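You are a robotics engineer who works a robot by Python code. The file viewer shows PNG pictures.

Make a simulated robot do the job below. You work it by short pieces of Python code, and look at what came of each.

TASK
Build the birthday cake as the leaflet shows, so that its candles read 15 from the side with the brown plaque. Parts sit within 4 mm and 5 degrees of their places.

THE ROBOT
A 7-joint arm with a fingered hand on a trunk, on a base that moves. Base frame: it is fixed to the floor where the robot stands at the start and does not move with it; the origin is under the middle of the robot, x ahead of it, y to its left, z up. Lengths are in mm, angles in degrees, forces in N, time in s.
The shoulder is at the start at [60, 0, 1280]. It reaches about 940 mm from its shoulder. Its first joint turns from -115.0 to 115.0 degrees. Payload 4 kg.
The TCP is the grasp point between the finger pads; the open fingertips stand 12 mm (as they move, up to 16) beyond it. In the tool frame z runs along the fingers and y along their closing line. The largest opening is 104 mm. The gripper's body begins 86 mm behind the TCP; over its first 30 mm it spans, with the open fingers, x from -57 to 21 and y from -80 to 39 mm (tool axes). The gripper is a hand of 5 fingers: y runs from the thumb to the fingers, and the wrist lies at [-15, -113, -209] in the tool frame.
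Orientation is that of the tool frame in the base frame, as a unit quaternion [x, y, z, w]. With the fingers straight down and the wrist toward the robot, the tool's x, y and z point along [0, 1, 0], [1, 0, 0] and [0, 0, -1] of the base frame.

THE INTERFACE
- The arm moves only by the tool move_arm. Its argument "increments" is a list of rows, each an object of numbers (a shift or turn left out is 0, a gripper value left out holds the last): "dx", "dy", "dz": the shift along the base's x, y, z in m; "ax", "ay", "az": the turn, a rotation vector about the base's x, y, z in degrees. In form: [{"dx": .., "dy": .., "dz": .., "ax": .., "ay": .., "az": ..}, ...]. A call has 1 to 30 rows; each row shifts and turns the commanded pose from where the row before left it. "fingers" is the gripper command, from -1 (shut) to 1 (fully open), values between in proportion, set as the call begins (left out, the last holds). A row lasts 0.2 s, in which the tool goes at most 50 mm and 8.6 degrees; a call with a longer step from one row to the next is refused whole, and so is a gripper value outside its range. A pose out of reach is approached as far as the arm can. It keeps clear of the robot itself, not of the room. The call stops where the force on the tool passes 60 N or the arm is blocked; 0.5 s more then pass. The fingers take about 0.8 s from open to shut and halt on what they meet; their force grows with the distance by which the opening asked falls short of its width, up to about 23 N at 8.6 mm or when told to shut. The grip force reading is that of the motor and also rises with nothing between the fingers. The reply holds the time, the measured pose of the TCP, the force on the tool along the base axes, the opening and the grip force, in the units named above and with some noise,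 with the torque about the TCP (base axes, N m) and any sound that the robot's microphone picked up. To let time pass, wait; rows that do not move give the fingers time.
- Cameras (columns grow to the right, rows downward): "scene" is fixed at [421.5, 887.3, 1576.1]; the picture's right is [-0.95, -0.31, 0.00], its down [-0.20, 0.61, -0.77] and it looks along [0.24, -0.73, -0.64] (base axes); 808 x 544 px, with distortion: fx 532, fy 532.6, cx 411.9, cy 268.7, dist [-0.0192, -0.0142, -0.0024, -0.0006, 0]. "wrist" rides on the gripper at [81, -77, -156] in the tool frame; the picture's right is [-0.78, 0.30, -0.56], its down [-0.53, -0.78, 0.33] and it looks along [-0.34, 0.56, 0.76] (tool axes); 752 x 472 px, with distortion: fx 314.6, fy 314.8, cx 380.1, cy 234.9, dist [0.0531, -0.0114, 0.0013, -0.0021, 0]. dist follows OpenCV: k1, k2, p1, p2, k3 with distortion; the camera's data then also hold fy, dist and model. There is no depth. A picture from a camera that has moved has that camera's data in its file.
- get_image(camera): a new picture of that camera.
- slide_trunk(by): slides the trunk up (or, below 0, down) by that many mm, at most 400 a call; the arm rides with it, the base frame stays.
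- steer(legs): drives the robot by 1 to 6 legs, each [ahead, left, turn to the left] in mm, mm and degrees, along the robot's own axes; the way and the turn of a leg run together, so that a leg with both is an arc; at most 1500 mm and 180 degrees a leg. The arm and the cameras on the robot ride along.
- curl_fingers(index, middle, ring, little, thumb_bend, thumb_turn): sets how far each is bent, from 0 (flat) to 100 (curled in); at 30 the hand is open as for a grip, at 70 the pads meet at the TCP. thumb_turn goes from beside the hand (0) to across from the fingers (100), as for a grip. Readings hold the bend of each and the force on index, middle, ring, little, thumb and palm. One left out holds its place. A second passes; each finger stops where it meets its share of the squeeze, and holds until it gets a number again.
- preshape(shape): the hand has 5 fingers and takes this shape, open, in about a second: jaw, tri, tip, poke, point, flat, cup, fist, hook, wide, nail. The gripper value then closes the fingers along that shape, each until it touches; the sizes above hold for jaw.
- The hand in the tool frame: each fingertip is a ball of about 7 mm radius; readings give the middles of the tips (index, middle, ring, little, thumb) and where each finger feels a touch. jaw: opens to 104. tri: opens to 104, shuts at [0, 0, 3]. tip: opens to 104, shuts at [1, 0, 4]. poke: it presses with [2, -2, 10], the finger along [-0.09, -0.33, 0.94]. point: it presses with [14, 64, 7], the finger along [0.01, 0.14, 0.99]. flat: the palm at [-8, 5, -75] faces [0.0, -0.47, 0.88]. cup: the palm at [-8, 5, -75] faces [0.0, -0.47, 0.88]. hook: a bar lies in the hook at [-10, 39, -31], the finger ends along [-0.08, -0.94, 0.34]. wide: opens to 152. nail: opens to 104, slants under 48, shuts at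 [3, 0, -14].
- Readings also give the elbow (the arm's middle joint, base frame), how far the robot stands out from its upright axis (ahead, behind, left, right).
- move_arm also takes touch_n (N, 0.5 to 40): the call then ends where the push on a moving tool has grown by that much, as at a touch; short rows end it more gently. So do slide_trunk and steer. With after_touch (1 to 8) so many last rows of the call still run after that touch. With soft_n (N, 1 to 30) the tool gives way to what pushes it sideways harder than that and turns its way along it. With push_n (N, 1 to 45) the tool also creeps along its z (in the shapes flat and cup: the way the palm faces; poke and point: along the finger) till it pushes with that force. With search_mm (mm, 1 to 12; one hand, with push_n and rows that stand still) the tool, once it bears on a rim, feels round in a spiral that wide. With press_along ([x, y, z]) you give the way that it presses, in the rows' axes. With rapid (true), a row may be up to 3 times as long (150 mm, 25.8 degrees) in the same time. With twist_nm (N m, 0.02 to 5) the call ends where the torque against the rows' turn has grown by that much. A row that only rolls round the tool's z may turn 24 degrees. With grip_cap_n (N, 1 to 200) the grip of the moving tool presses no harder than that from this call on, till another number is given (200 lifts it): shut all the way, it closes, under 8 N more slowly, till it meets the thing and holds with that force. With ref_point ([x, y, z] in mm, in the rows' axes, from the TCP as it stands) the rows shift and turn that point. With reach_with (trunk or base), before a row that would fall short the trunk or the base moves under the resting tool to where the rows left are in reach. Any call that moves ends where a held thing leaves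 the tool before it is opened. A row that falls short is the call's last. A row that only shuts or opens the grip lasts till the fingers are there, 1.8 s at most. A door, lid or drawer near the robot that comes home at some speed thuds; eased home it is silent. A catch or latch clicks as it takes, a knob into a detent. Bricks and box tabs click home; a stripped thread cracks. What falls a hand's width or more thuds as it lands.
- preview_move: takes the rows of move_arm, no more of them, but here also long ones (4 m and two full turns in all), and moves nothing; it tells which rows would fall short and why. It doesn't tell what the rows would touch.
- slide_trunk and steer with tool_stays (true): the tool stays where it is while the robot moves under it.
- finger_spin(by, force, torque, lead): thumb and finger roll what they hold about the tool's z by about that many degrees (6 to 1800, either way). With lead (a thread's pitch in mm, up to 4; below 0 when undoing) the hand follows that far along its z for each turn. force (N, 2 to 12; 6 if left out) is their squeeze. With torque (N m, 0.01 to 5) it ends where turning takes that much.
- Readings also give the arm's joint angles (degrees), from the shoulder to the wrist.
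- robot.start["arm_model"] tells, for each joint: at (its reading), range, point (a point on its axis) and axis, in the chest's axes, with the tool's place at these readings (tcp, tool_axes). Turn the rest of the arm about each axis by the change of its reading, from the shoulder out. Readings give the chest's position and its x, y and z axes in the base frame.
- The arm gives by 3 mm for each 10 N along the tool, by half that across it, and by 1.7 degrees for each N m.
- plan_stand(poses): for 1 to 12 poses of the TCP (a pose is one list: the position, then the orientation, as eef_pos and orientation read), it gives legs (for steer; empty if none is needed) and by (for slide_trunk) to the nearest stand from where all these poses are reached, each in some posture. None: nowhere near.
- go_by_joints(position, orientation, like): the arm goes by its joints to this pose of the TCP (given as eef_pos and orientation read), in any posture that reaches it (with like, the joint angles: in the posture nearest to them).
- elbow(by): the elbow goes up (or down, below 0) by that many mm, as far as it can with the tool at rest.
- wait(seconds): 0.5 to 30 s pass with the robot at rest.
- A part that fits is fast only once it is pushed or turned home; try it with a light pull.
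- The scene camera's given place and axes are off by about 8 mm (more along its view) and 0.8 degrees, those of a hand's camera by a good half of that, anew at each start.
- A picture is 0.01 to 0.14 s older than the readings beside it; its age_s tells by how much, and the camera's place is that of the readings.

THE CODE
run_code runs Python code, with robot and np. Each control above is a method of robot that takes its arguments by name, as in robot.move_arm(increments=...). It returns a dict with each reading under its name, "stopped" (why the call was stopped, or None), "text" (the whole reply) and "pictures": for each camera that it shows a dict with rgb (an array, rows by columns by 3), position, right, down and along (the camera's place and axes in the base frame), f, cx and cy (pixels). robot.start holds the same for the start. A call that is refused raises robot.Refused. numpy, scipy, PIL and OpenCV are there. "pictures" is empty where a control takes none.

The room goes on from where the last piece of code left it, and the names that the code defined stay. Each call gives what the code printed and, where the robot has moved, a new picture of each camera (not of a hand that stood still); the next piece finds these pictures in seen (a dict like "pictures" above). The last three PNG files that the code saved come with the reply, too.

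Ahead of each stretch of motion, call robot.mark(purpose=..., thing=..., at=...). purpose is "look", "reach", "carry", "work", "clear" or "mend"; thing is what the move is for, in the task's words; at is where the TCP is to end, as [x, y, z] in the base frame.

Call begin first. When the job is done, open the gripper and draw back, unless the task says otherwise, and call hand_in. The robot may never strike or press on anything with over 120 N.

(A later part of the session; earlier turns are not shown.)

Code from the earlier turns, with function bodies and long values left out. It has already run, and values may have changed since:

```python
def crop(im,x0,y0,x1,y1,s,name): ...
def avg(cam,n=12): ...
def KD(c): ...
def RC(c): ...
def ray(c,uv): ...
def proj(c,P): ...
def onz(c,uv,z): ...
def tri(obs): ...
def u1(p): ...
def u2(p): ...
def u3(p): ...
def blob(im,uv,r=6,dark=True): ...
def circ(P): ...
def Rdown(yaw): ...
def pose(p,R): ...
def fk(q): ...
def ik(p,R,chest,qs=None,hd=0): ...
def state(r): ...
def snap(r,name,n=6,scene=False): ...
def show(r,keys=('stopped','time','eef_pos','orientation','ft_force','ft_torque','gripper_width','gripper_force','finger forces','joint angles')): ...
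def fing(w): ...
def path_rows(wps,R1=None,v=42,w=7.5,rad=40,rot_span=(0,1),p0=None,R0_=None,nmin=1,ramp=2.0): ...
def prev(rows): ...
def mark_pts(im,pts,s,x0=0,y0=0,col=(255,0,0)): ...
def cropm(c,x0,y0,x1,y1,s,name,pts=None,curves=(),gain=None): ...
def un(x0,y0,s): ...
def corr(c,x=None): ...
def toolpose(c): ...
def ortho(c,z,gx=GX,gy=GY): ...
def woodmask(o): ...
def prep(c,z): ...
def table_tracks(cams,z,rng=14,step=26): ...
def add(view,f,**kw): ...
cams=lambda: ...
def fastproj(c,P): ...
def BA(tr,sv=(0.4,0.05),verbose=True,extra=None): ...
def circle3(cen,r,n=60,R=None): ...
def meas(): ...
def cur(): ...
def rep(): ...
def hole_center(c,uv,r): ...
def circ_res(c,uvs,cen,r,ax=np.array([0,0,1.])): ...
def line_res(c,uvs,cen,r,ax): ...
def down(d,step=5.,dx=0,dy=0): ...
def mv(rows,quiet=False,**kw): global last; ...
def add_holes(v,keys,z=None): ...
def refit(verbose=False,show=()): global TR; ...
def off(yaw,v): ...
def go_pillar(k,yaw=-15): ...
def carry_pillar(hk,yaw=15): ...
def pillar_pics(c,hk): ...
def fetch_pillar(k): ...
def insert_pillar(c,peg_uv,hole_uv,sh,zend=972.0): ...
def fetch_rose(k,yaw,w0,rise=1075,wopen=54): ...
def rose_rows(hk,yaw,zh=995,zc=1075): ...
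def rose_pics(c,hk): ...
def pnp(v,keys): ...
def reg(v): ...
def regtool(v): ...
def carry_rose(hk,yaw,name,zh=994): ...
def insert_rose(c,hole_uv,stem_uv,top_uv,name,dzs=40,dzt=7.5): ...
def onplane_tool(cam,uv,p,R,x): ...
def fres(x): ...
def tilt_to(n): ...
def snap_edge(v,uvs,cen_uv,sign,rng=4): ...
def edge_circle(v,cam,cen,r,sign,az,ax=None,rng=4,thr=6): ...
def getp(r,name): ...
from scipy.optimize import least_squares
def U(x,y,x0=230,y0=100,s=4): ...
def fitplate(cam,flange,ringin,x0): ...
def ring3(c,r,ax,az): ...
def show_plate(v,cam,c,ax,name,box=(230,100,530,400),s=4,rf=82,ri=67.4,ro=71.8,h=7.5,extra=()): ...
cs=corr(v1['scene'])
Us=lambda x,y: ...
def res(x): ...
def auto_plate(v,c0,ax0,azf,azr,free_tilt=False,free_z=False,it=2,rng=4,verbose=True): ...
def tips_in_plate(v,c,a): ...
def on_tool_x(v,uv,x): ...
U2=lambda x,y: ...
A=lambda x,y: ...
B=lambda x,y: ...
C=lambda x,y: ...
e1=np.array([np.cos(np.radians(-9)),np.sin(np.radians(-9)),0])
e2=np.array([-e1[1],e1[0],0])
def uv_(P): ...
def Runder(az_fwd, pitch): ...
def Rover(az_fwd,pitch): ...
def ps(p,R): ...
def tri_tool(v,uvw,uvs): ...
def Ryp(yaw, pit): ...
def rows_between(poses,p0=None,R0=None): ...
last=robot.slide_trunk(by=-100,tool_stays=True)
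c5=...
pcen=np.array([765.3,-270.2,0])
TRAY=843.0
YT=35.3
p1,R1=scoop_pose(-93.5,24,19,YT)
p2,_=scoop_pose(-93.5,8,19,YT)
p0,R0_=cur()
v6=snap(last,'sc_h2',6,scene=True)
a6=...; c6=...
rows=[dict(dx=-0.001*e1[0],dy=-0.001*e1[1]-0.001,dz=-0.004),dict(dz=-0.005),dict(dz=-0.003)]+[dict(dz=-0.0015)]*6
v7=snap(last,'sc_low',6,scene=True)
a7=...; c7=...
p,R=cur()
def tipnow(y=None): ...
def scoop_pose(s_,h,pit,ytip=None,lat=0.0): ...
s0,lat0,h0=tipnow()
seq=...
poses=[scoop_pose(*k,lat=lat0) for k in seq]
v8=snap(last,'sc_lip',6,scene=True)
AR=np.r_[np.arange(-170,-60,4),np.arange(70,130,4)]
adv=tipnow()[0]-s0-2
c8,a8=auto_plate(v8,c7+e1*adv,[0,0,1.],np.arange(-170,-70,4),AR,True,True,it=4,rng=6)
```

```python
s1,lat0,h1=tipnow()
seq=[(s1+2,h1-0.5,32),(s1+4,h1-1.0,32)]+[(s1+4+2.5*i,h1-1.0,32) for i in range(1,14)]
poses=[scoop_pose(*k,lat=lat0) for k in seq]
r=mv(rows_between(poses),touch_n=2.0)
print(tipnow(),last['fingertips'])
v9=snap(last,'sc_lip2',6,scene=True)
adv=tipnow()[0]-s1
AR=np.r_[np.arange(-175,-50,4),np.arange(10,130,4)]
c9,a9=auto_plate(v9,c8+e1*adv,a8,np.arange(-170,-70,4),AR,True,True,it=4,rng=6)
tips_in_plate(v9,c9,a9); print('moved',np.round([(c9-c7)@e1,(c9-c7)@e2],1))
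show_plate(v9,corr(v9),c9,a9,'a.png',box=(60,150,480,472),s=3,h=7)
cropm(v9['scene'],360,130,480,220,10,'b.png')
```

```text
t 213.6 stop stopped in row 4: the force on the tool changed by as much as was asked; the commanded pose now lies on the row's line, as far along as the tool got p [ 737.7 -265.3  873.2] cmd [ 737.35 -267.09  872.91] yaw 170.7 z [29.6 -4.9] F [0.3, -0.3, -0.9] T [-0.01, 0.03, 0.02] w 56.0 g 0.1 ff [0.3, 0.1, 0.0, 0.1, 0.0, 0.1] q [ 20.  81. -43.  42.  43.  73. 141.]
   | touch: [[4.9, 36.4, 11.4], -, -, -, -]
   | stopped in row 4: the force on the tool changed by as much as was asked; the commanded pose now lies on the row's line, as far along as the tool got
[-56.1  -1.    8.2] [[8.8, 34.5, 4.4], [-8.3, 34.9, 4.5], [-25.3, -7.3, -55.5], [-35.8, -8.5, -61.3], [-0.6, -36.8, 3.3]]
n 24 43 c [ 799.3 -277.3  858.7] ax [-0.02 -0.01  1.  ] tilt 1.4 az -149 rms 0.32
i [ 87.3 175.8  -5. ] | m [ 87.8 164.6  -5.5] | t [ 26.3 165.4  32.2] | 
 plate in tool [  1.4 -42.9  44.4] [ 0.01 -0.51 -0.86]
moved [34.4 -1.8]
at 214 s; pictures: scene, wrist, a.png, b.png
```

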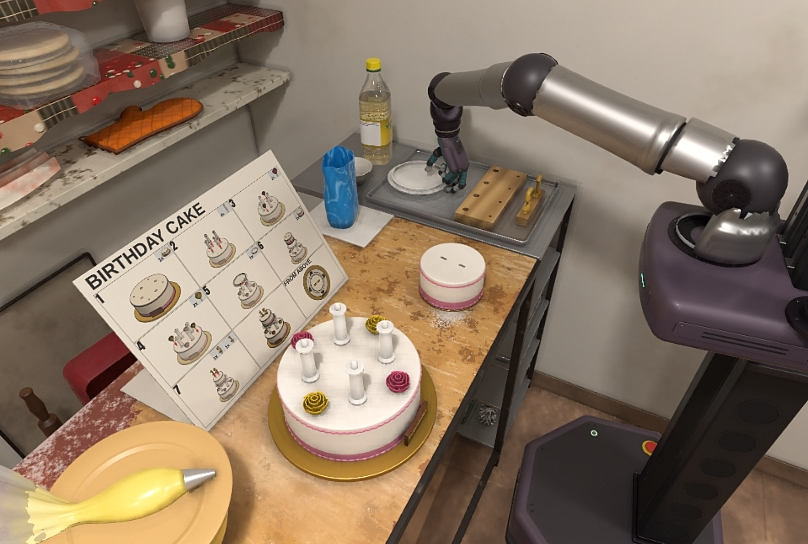

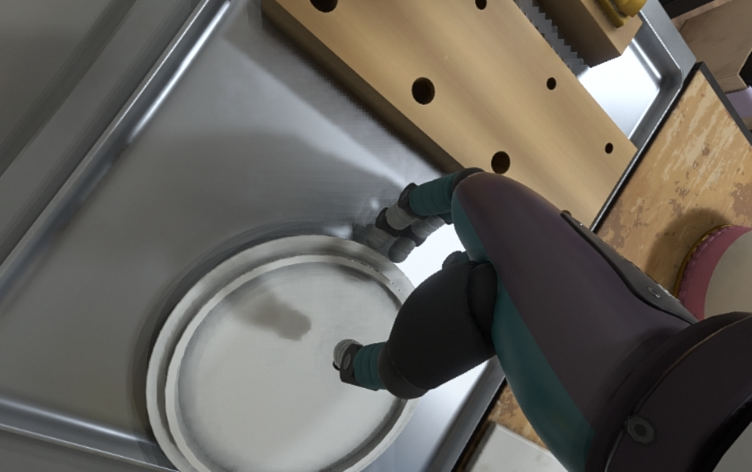

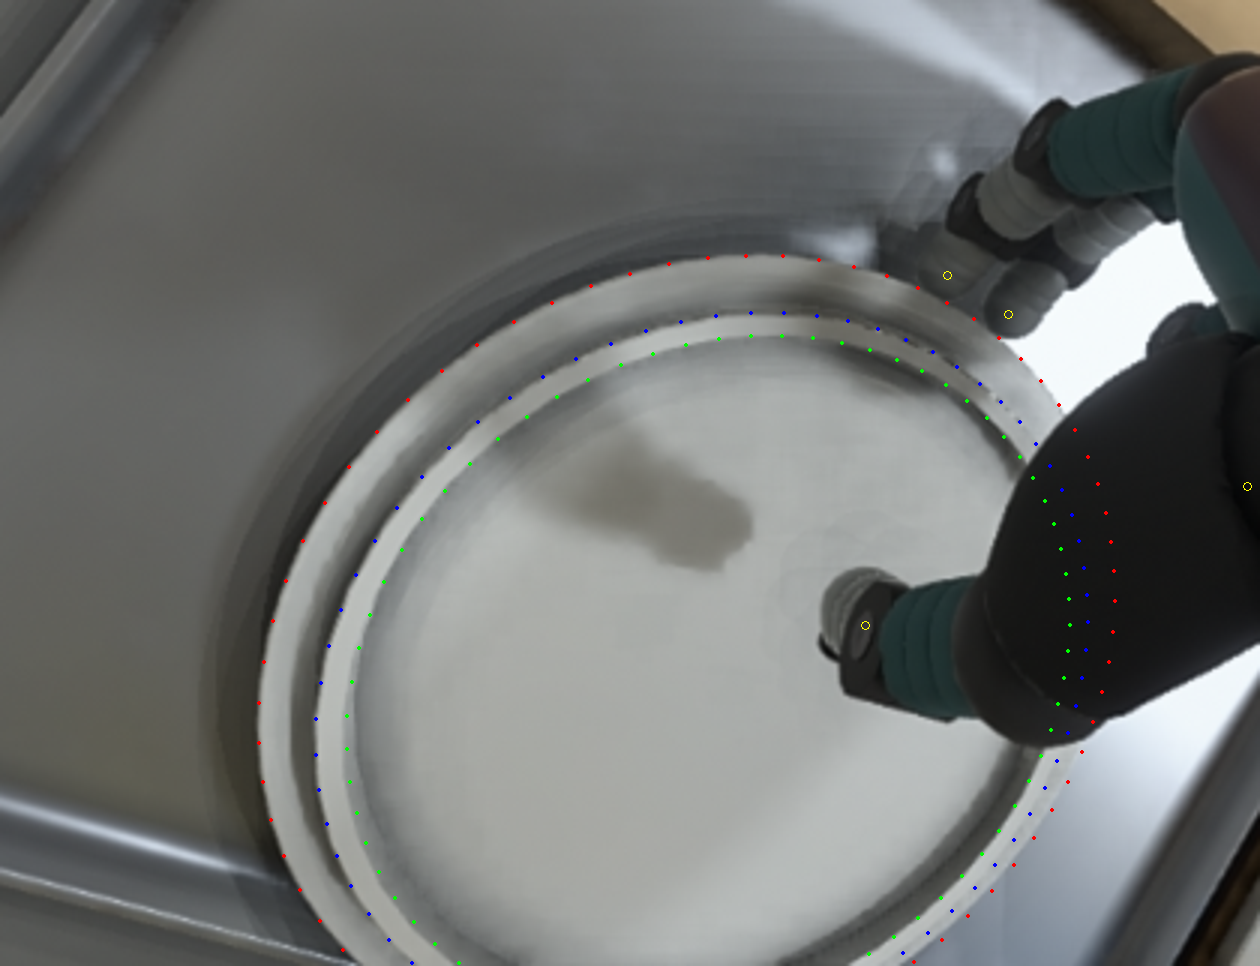

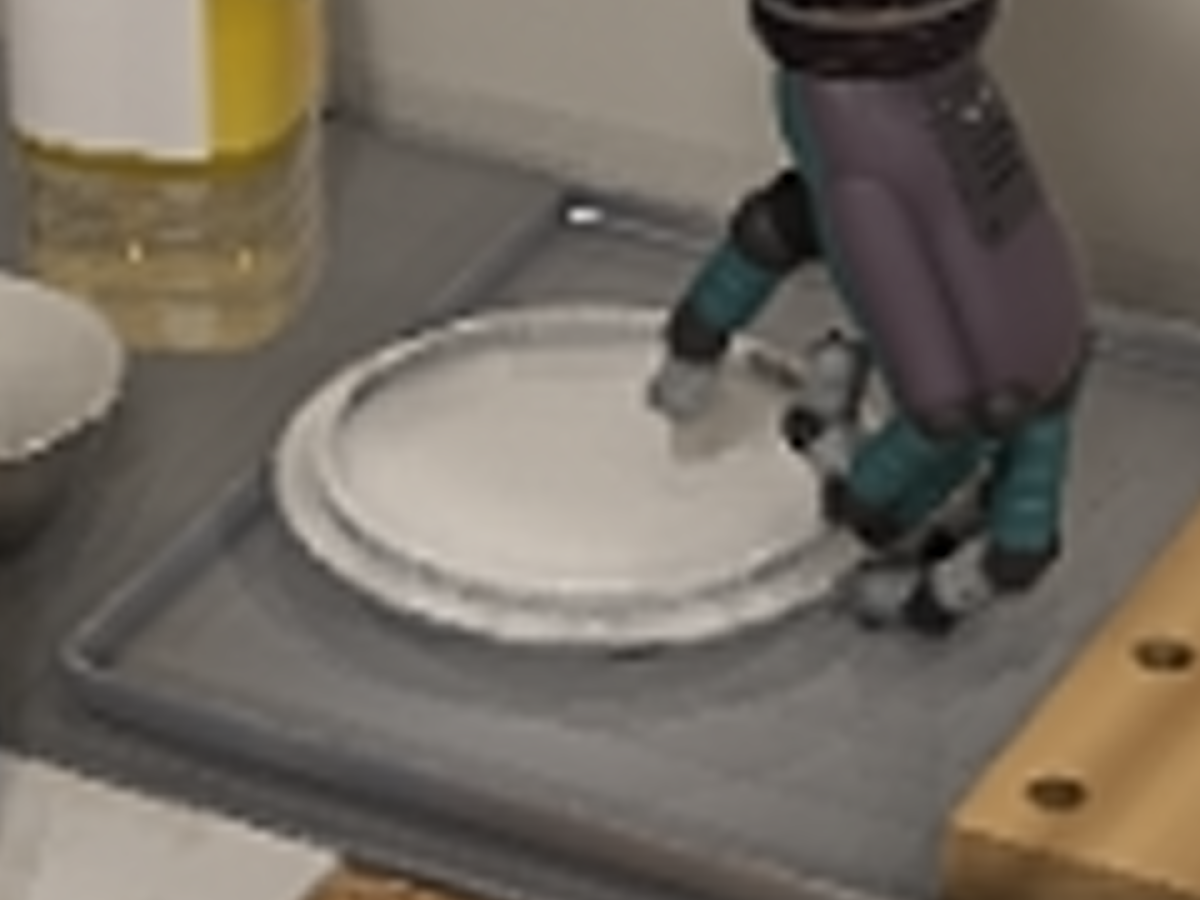

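```python
s1,lat0,h1=tipnow()
seq=[(s1+2,h1+0.5,32)]+[(s1+2+3*i,h1+0.6,32) for i in range(1,6)]+[(s1+17+2*i,h1+0.6,32) for i in range(1,7)]
poses=[scoop_pose(*k,lat=lat0) for k in seq]
r=mv(rows_between(poses),touch_n=2.5)
print(tipnow(),last['fingertips'])
v10=snap(last,'sc_lip3',6,scene=True)
adv=max(0,tipnow()[0]-s1-1)
c10,a10=auto_plate(v10,c9+e1*adv,a9,np.arange(-170,-70,4),AR,True,True,it=4,rng=6)
tips_in_plate(v10,c10,a10); print('moved',np.round([(c10-c7)@e1,(c10-c7)@e2],1))
show_plate(v10,corr(v10),c10,a10,'a.png',box=(0,150,480,472),s=3,h=7)
cropm(v10['scene'],360,130,480,220,10,'b.png')
```

```text
t 214.6 stop stopped in row 2: the force on the tool changed by as much as was asked; the commanded pose now lies on the row's line, as far along as the tool got p [ 738.1 -265.8  873.9] cmd [ 738.11 -267.21  873.12] yaw 170.7 z [29.6 -4.9] F [0.5, 0.0, 1.0] T [-0.03, -0.01, 0.02] w 56.1 g 0.1 ff [0.9, 0.1, 0.0, 0.0, 0.0, 0.1] q [ 20.  81. -43.  42.  42.  73. 141.]
   | touch: [[4.0, 38.1, 11.5], -, -, -, -]
   | stopped in row 2: the force on the tool changed by as much as was asked; the commanded pose now lies on the row's line, as far along as the tool got
[-55.4  -1.    8.4] [[7.9, 35.7, 3.9], [-8.3, 34.9, 4.5], [-25.3, -7.3, -55.5], [-35.8, -8.5, -61.3], [-0.6, -36.8, 3.3]]
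n 24 43 c [ 801.  -278.9  858. ] ax [-0.02 -0.01  1.  ] tilt 1.4 az -158 rms 0.24
i [ 88.9 175.1  -4.3] | m [ 88.1 164.6  -4.6] | t [ 26.5 165.7  32.8] | 
 plate in tool [  1.4 -42.9  45. ] [ 0.01 -0.51 -0.86]
moved [36.4 -3.2]
at 215 s; pictures: scene, wrist, a.png, b.png
```

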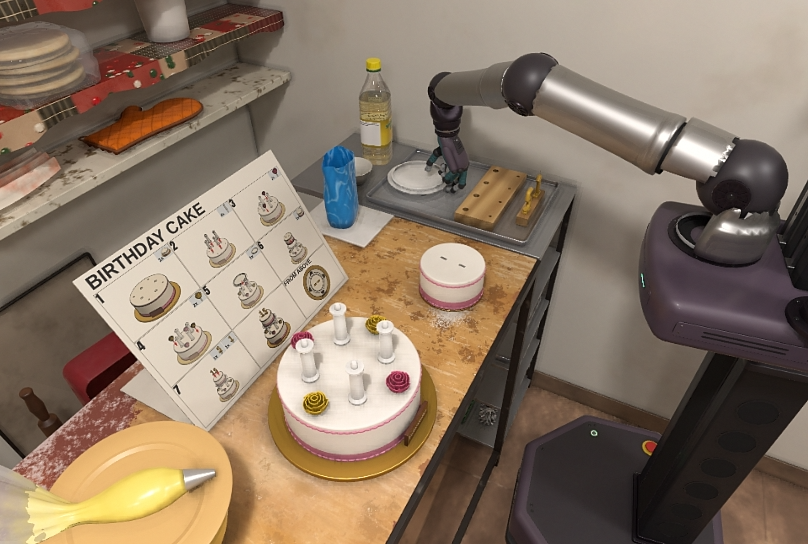

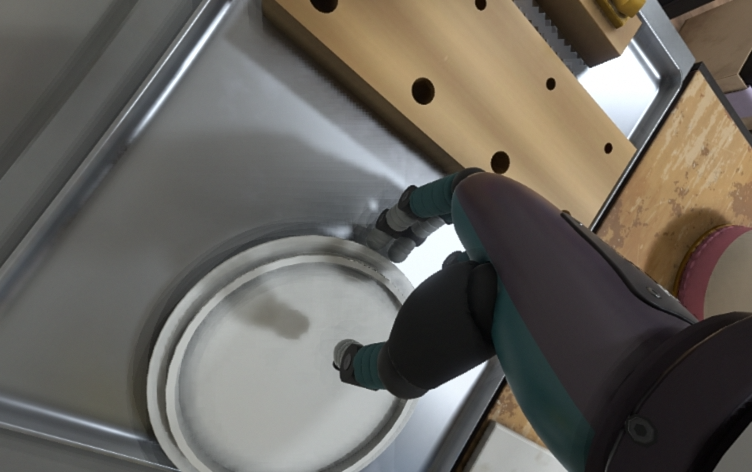

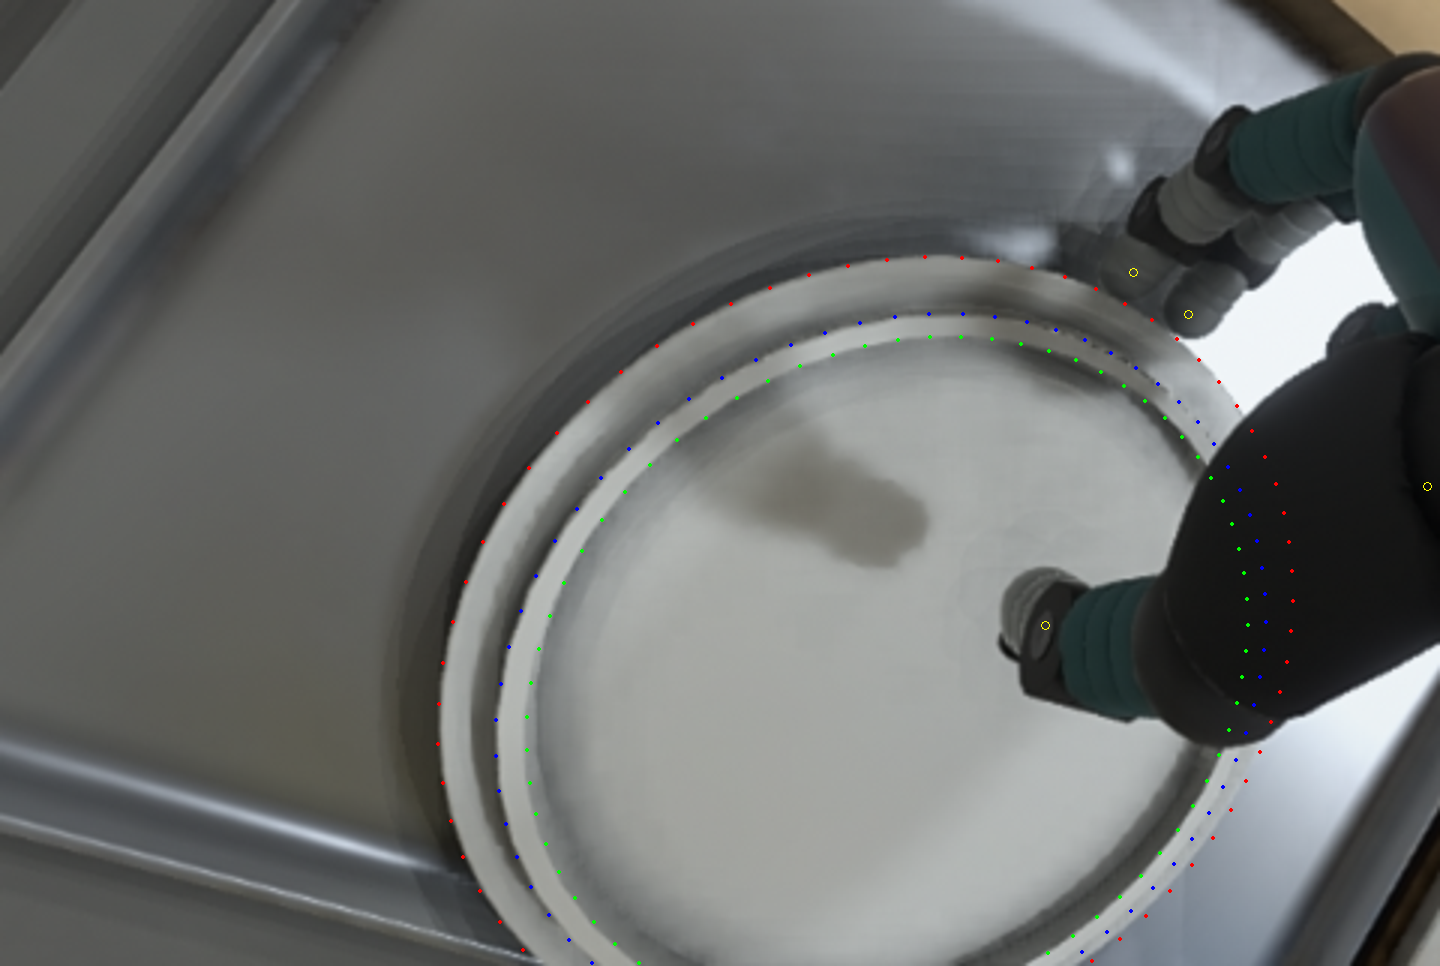

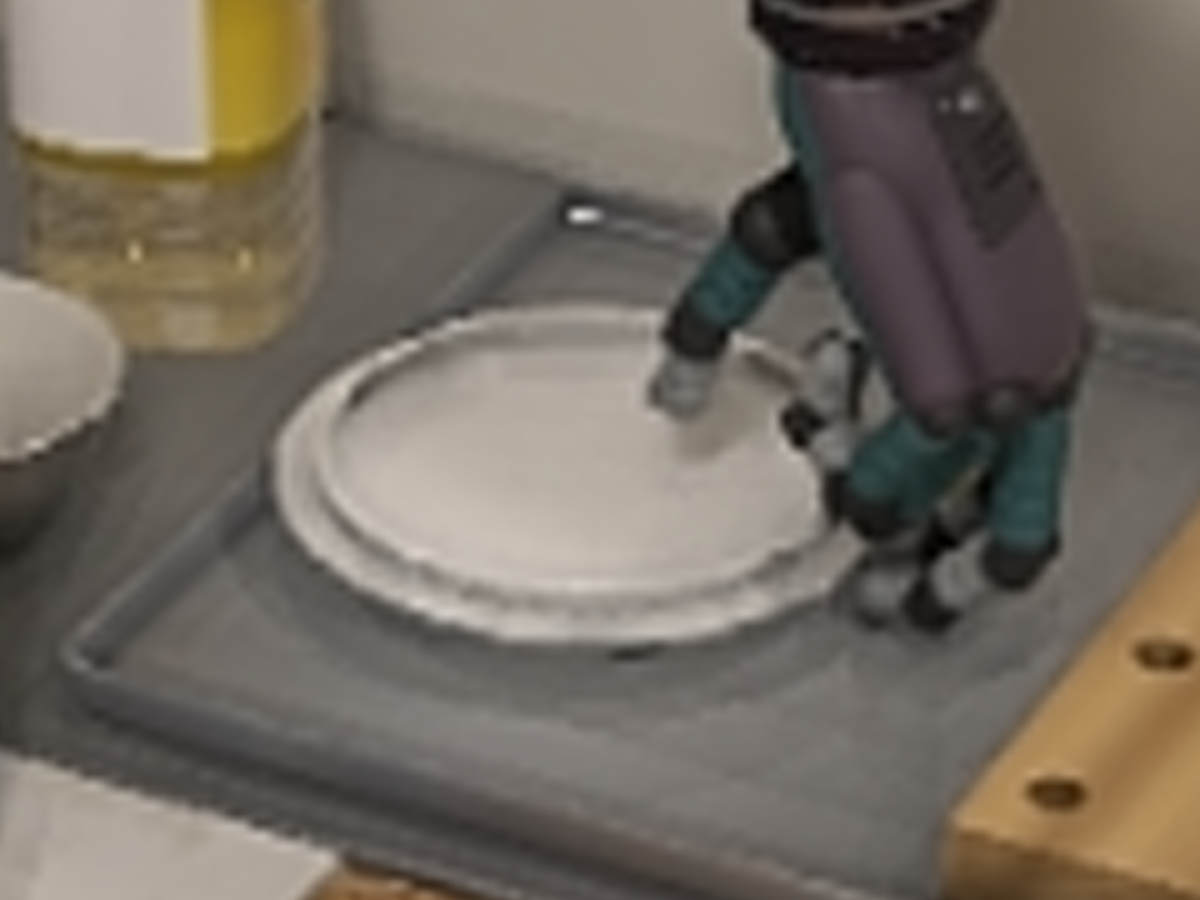

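```python
seq=[(-55,9.6,32.5),(-53,9.8,34),(-50.5,10.3,36.5),(-48,11.8,39.5),(-45,14,43),(-42,17,47),(-39,20,51),(-36,23,55),(-33,26,59),(-30.5,28,62)]
poses=[scoop_pose(*k,lat=-2.0) for k in seq]
r=mv(rows_between(poses),touch_n=4.0)
print(tipnow(),last['fingertips'])
v11=snap(last,'sc_lift',6,scene=True)
cropm(v11,0,100,520,472,3,'a.png')
cropm(v11['scene'],360,120,490,220,10,'b.png')
```

```text
t 217.3 stop None p [ 747.3 -269.   902.8] cmd [ 748.04 -269.8   903.86] yaw 170.7 z [49.8 -7.9] F [-0.3, -0.5, -0.3] T [0.0, 0.0, 0.02] w 56.2 g 0.1 ff [0.0, 0.1, 0.1, 0.0, 0.0, 0.0] q [ 24.  65. -26.  73.  63.  36. 108.]
[-30.5  -2.   28. ] [[9.5, 34.4, 3.1], [-8.3, 34.9, 4.5], [-25.3, -7.3, -55.5], [-35.8, -8.5, -61.3], [-0.6, -36.8, 3.3]]
at 217 s; pictures: scene, wrist, a.png, b.png
```

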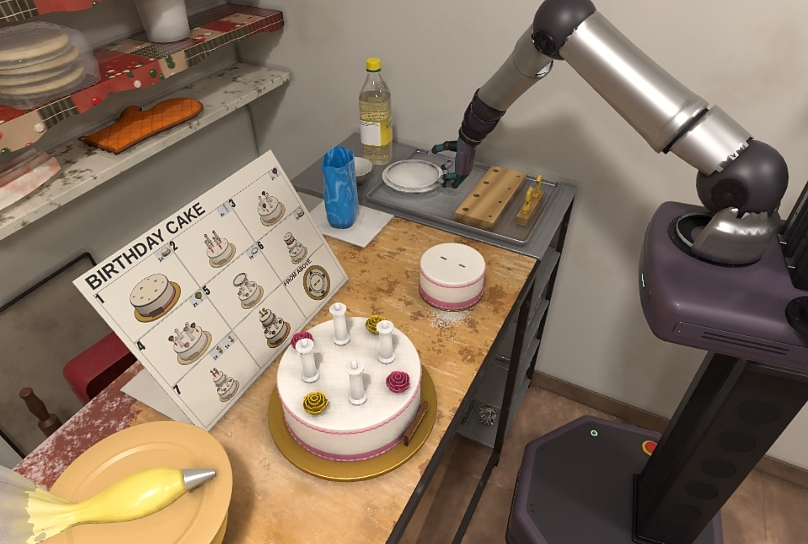

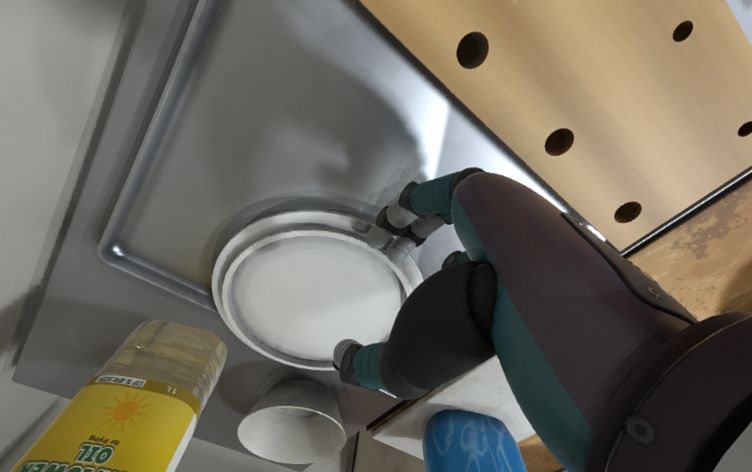

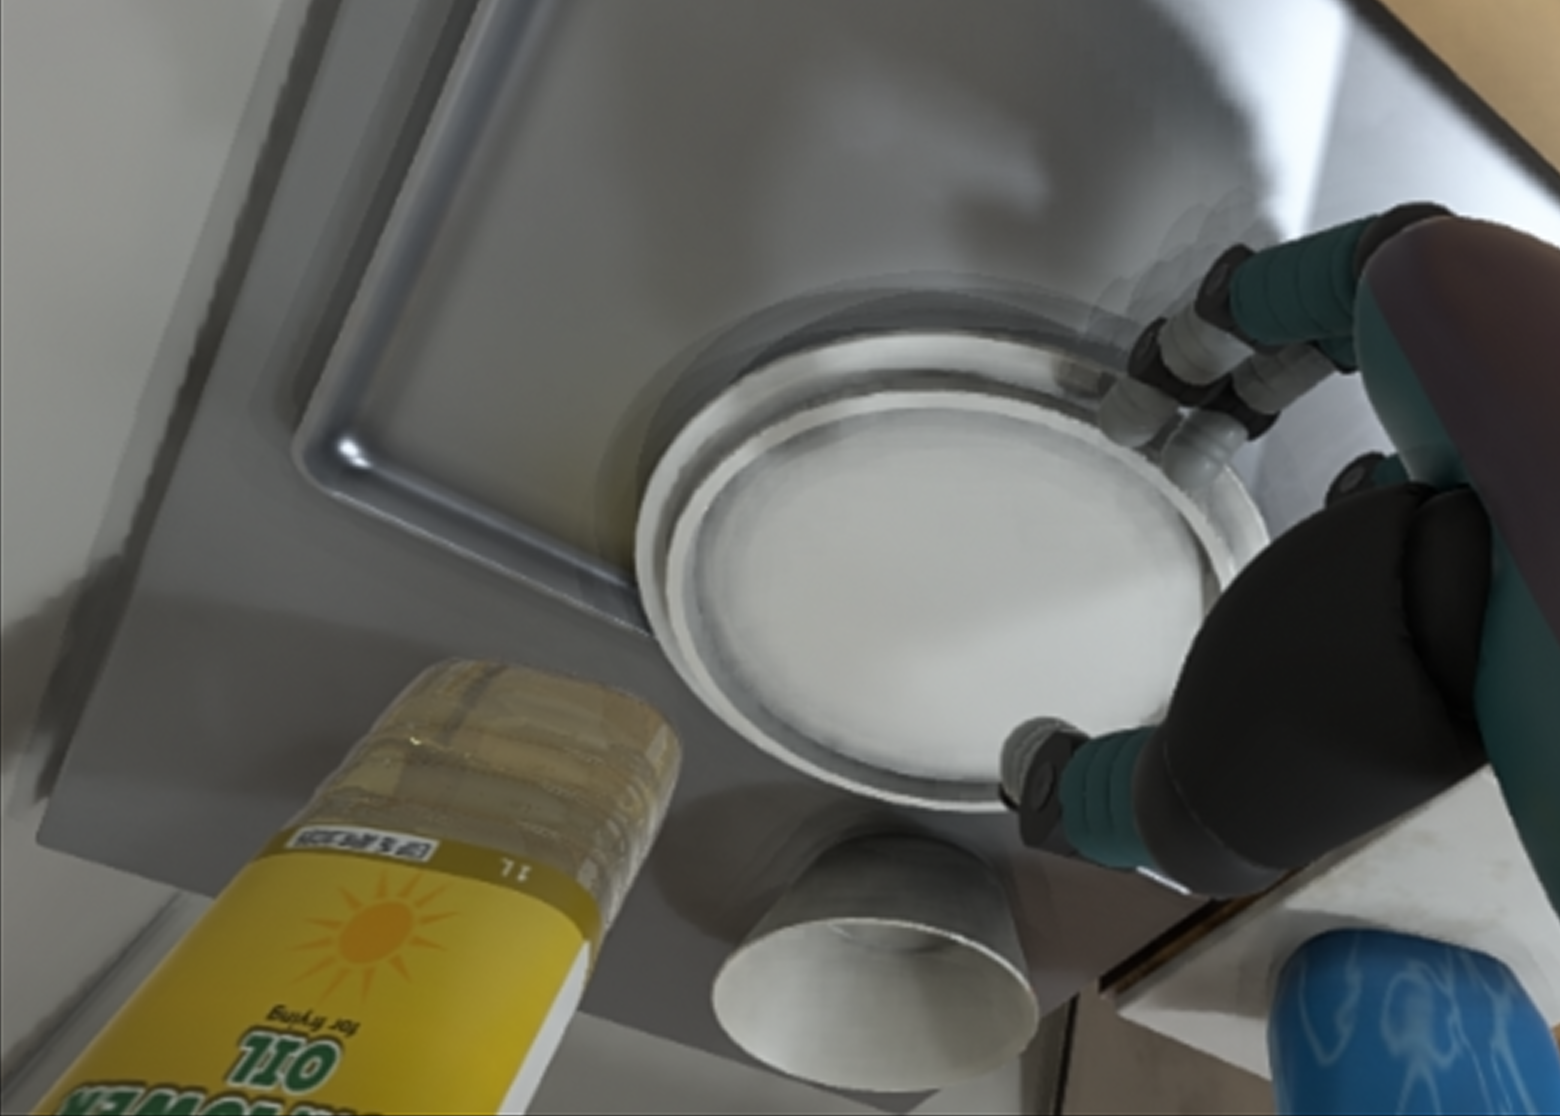

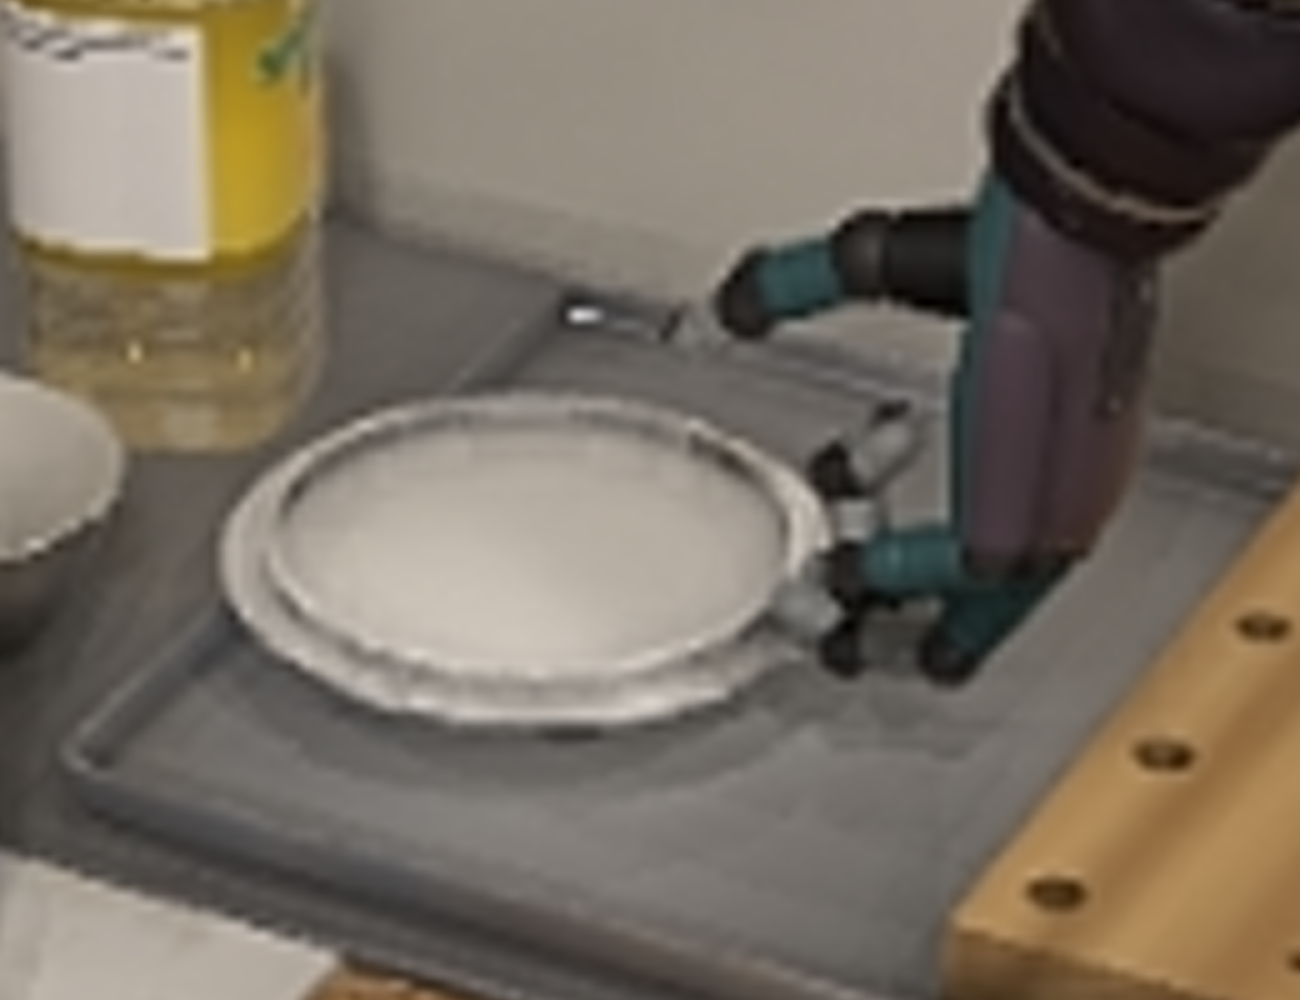

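```python
AFf=np.r_[np.arange(-170,10,4),np.arange(130,150,4)]; ARf=np.r_[np.arange(-170,20,4),np.arange(130,150,4)]
c11,a11=auto_plate(v11,c7+e1*50-e2*3,[0,0,1.],AFf,ARf,True,True,it=4,rng=6)
tips_in_plate(v11,c11,a11); print('rel pcen',np.round([(c11-pcen)@e1,(c11-pcen)@e2],1))
show_plate(v11,corr(v11),c11,a11,'a.png',box=(160,160,480,420),s=4,h=7)
V=lambda x,y:U(x,y,0,100,3)
rel=lambda P:np.round([(P-pcen)@e1,(P-pcen)@e2],1)
cv=corr(v11)
print('lip foot',[rel(onz(cv,V(*p),843)) for p in [(420,470),(600,560)]],'lip outer top',[rel(onz(cv,V(*p),853)) for p in [(380,512),(620,622)]])
print('bottle base',[rel(onz(cv,V(*p),840)) for p in [(560,668),(640,697),(678,740)]])
print('bowl base',[rel(onz(cv,V(*p),840)) for p in [(850,836),(900,832),(960,850)]])
e=edge_circle(v11['scene'],cs,c11-[0,0,1.5],82,-1,np.arange(-20,150,5),rng=3)
s_=least_squares(lambda x:circ_res(cs,e,np.r_[x,857.0],82),c11[:2],loss='soft_l1',f_scale=0.5); print('scene',s_.x)
def foot_az(uv,cc):
    P=onz(cs,uv,843); d=np.array(cs['position'])[:2]-P[:2]; d/=np.linalg.norm(d); F=P[:2]-7*d-cc[:2]
    return np.degrees(np.arctan2(F[1],F[0])),np.hypot(*F)
print(foot_az(U(570,733,360,120,10),s_.x))
```

```text
n 49 52 c [ 814.9 -279.9  859.3] ax [-0.01 -0.    1.  ] tilt 0.8 az -177 rms 0.54
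i [ 80.7 177.2  13.7] | m [ 79.8 164.4  12.6] | t [ 45.6 169.2  75.9] | 
 plate in tool [ 0.7  7.5 79.9] [ 0.   -0.88 -0.48]
rel pcen [50.5 -1.8]
lip foot [array([ 108.4, -128.8]), array([110. , -82.6])] lip outer top [array([ 115.8, -129.4]), array([116.2, -69.4])]
bottle base [array([160.9, -74.8]), array([158.6, -51.4]), array([170. , -33.9])]
bowl base [array([180.3,  33.5]), array([167.9,  45.8]), array([163.7,  67.5])]
scene [ 815.23 -280.68]
(np.float64(117.83274857141645), np.float64(58.06499866967178))
at 217 s; pictures: a.png
```

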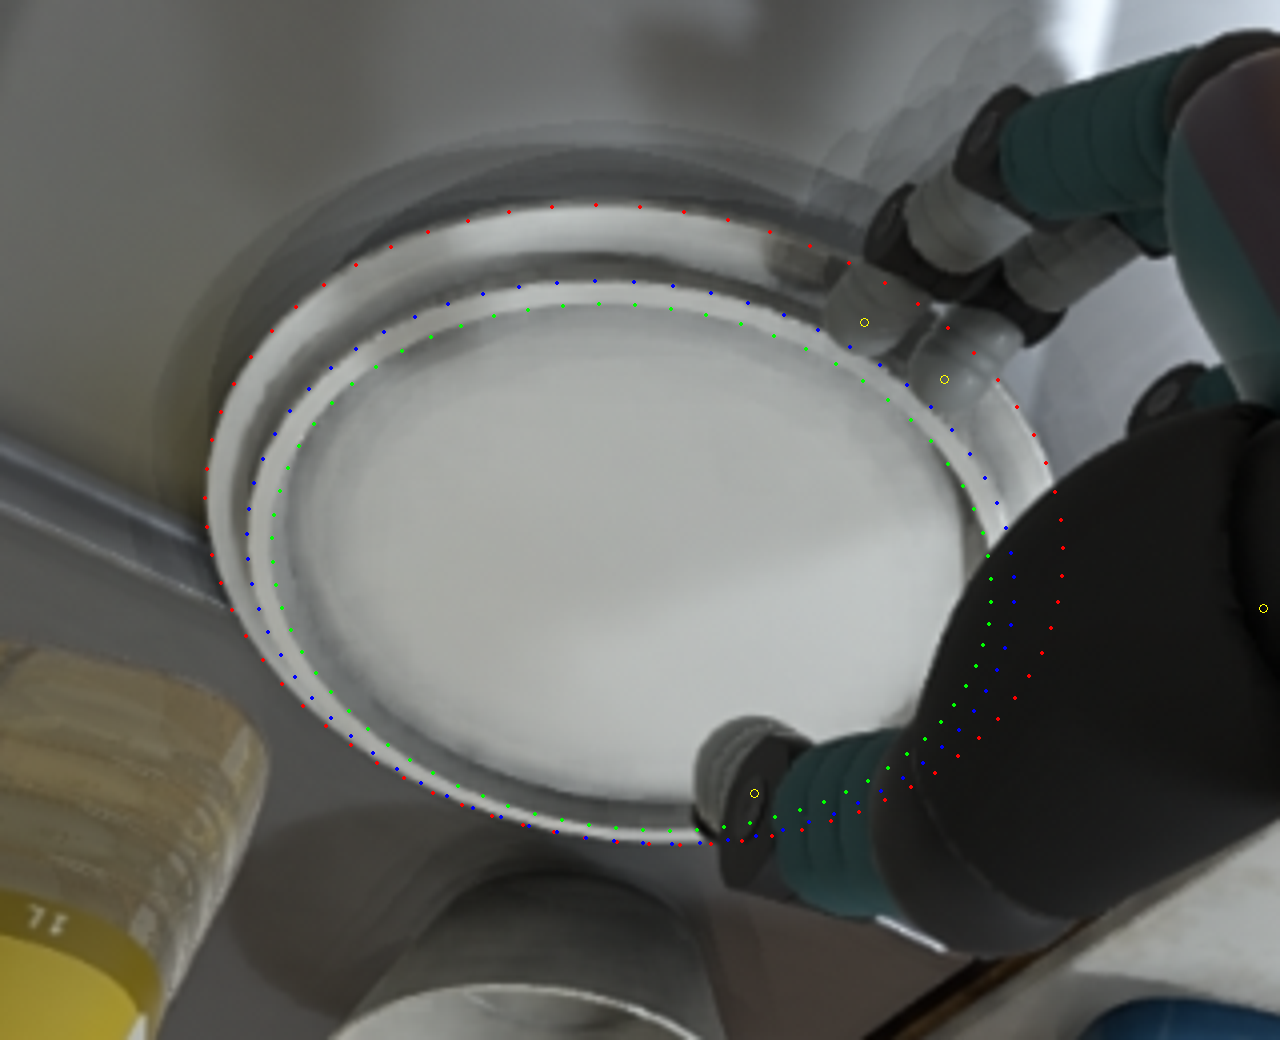

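```python
robot.mark(purpose='mend', thing='separator plate', at=[float(x) for x in scoop_pose(-29,9.8,22,lat=-2.5)[0]])
seq=[(-34,28,58),(-39,26,50.5),(-42.5,22.5,43),(-44,18,35.5),(-44,13.5,28),(-43,10.6,23),(-41.5,9.9,22)]
r=mv(rows_between([scoop_pose(*k,lat=-2.5) for k in seq]))
seq=[(-39+1.7*i,9.9,22) for i in range(0,11)]
r=mv(rows_between([scoop_pose(*k,lat=-2.5) for k in seq]),touch_n=3.5)
print(tipnow(),last['fingertips'])
v12=snap(last,'sc_lip4',6,scene=True)
adv=max(0,tipnow()[0]+38.8)
c12,a12=auto_plate(v12,c11+e1*adv,a11,np.arange(-170,-70,4),AR,True,True,it=4,rng=6)
tips_in_plate(v12,c12,a12); print('rel',rel(c12))
show_plate(v12,corr(v12),c12,a12,'a.png',box=(0,150,480,472),s=3,h=7)
cropm(v12['scene'],360,120,490,220,10,'b.png')
```

```text
t 219.6 stop None p [ 752.1 -268.3  870. ] cmd [ 754.87 -271.38  869.46] yaw 170.7 z [22.1 -4. ] F [1.0, -0.2, -0.4] T [-0.02, -0.02, 0.01] w 56.2 g 0.0 ff [0.0, 0.1, 0.1, 0.0, 0.1, 0.1] q [ 31.  96. -50.   2.  44.  96. 156.]
   | out of reach, approached as far as the arm can: row 7 (row 7: joint 4 at its end (1 is at the shoulder); short by 4.0 mm and 1.0 degrees)
t 220.3 stop None p [ 753.1 -269.   869.7] cmd [ 753.1 -269.   869.7] yaw 170.7 z [22.1 -4. ] F [0.0, -0.2, -0.2] T [0.0, -0.02, -0.01] w 56.2 g 0.0 ff [0.0, 0.1, 0.0, 0.1, 0.1, 0.0] q [ 32.  96. -50.   1.  44.  96. 157.]
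   | out of reach, approached as far as the arm can: row 3 (row 3: joint 4 at its end (1 is at the shoulder); short by 4.0 mm and 0.0 degrees)
[-43.3  -0.3   9.5] [[9.5, 34.4, 3.1], [-8.3, 34.9, 4.5], [-25.3, -7.3, -55.5], [-35.8, -8.5, -61.3], [-0.6, -36.8, 3.3]]
n 25 41 c [ 816.1 -281.6  858.5] ax [-0.03 -0.01  1.  ] tilt 1.6 az -156 rms 0.25
i [ 91.5 175.7  -2.1] | m [ 91.7 164.5  -3.9] | t [ 25.2 164.4  24.1] | 
 plate in tool [  1.6 -51.   35. ] [ 0.02 -0.37 -0.93]
rel [51.9 -3.3]
at 220 s; pictures: scene, wrist, a.png, b.png
```

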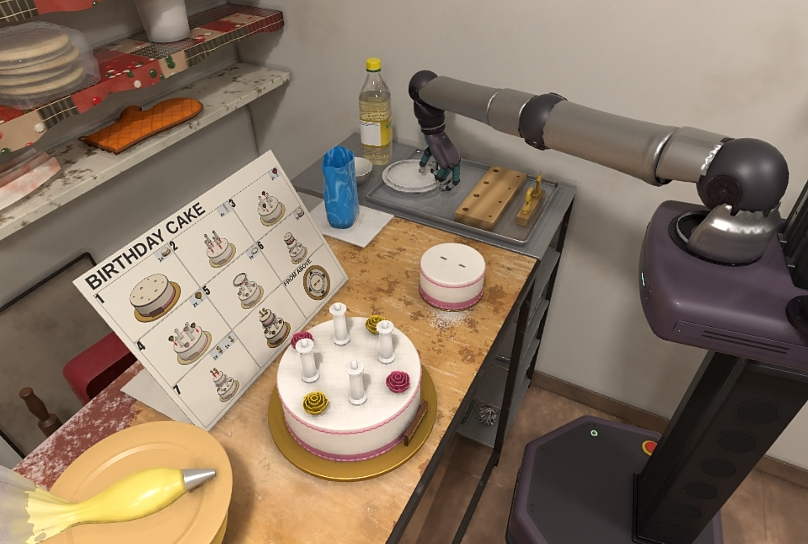

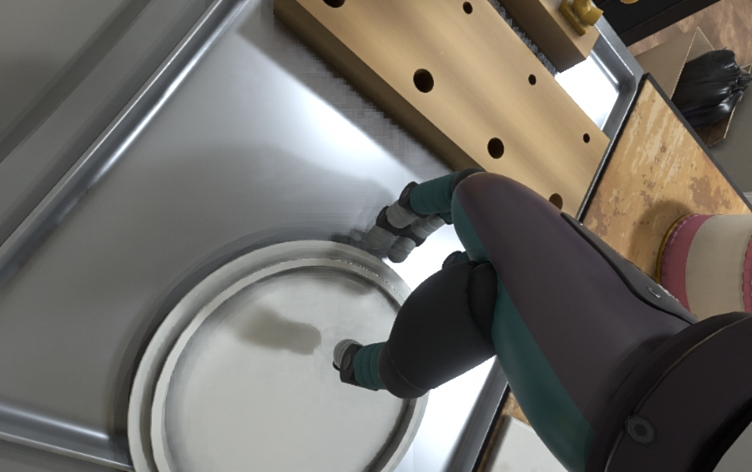

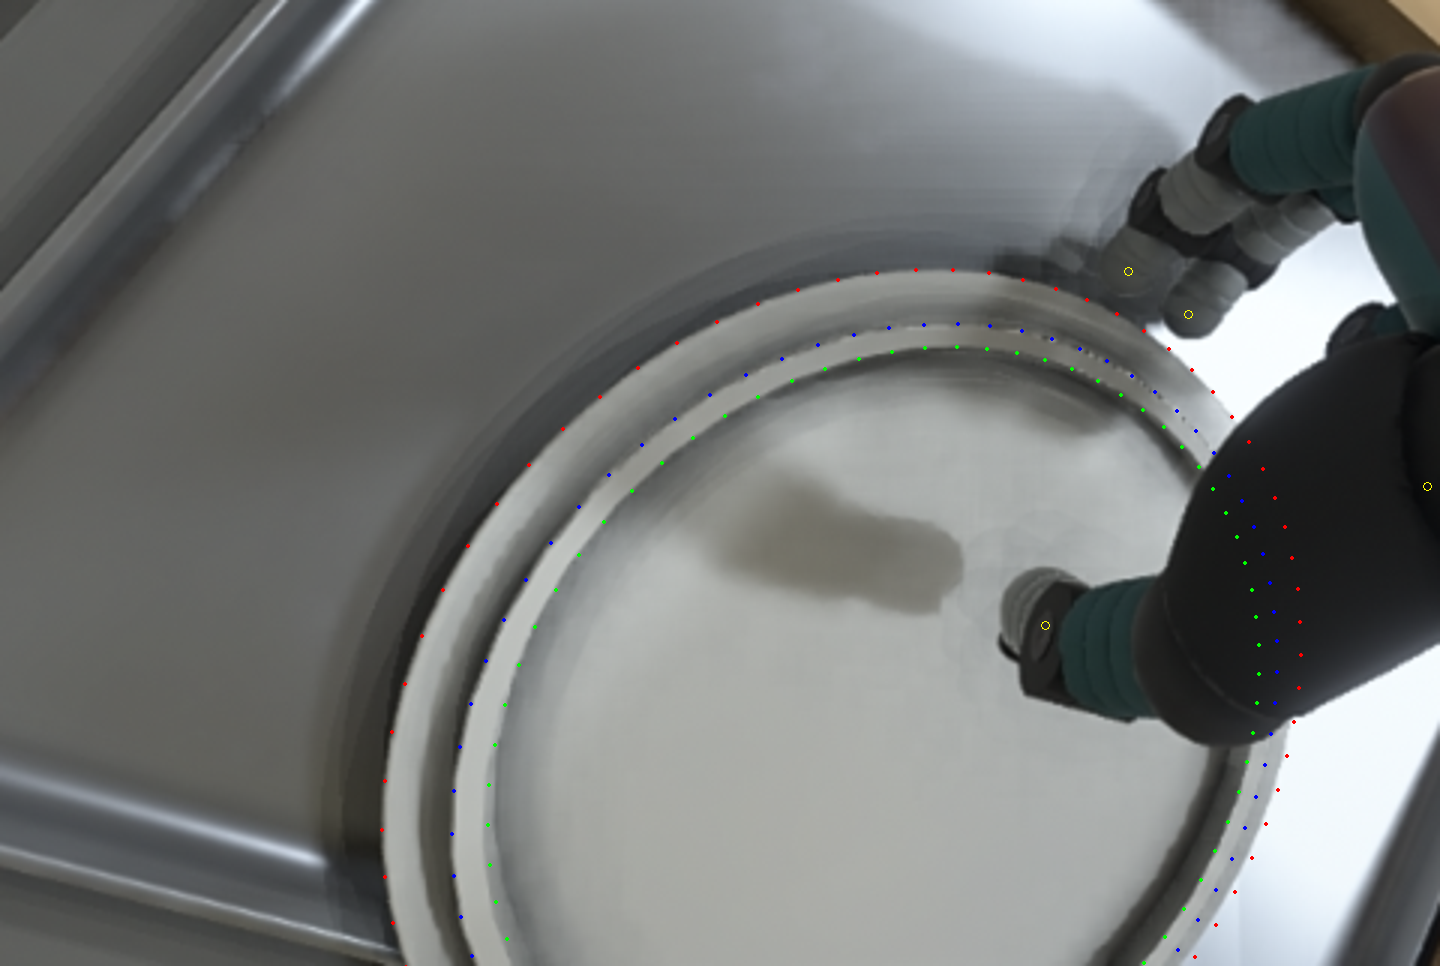

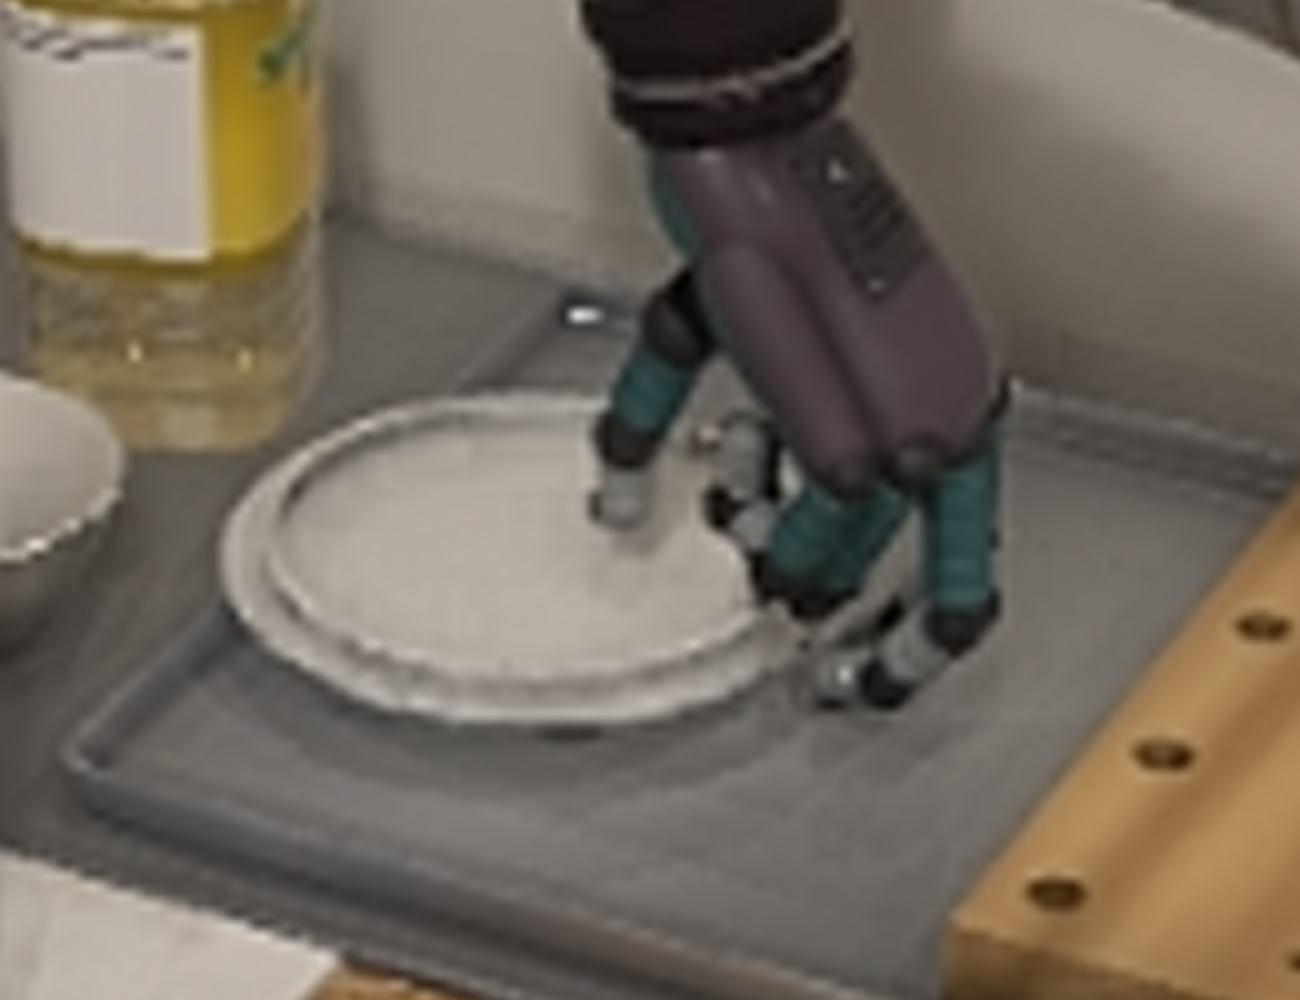

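```python
s1,lat1,h1=tipnow()
seq=[(s1,h1+0.8,26),(s1+0.7,h1+1.0,30),(s1+2,h1+0.8,33)]+[(s1+2+1.7*i,h1+0.6,34) for i in range(1,12)]
rows=rows_between([scoop_pose(*k,lat=lat1-1) for k in seq])
t=robot.preview_move(increments=rows)['text']; print(t[:100]); assert 'every row is in reach' in t
r=mv(rows,touch_n=3.5)
print(tipnow(),last['fingertips'])
v12=snap(last,'sc_lip4',6,scene=True)
adv=max(0,tipnow()[0]-s1-2.5)
c12,a12=auto_plate(v12,c12+e1*adv,a12,np.arange(-170,-70,4),AR,True,True,it=4,rng=6)
tips_in_plate(v12,c12,a12); print('rel',rel(c12))
show_plate(v12,corr(v12),c12,a12,'a.png',box=(0,150,480,472),s=3,h=7)
cropm(v12['scene'],360,120,490,220,10,'b.png')
```

```text
every row is in reach
fingertips at the last pose, as now bent (base frame): [[741.0, -277.0, 855.0]
t 223.7 stop None p [ 769.  -272.3  877.7] cmd [ 769.64 -272.51  875.82] yaw 171.8 z [31.7 -4.8] F [-3.0, -0.9, -0.3] T [0.02, 0.04, 0.05] w 56.3 g 0.1 ff [1.0, 1.3, 0.0, 0.0, 0.0, 0.0] q [ 23.  84. -40.  32.  41.  75. 145.]
   | touch: [[7.4, 28.8, 4.7], [-8.8, 29.2, 5.1], -, -, -]
[-22.6  -1.3  10.1] [[7.4, 34.8, 4.3], [-8.3, 34.9, 4.5], [-25.3, -7.3, -55.5], [-35.8, -8.5, -61.3], [-0.6, -36.8, 3.3]]
n 24 46 c [ 830.5 -282.3  860.1] ax [-0.01 -0.01  1.  ] tilt 0.8 az -138 rms 0.25
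i [ 85.7 176.1  -3.5] | m [ 85.8 165.6  -3.9] | t [ 26.3 167.8  36.9] | 
 plate in tool [  0.5 -38.3  48.6] [ 0.01 -0.55 -0.83]
rel [66.3 -1.7]
at 224 s; pictures: scene, wrist, a.png, b.png
```

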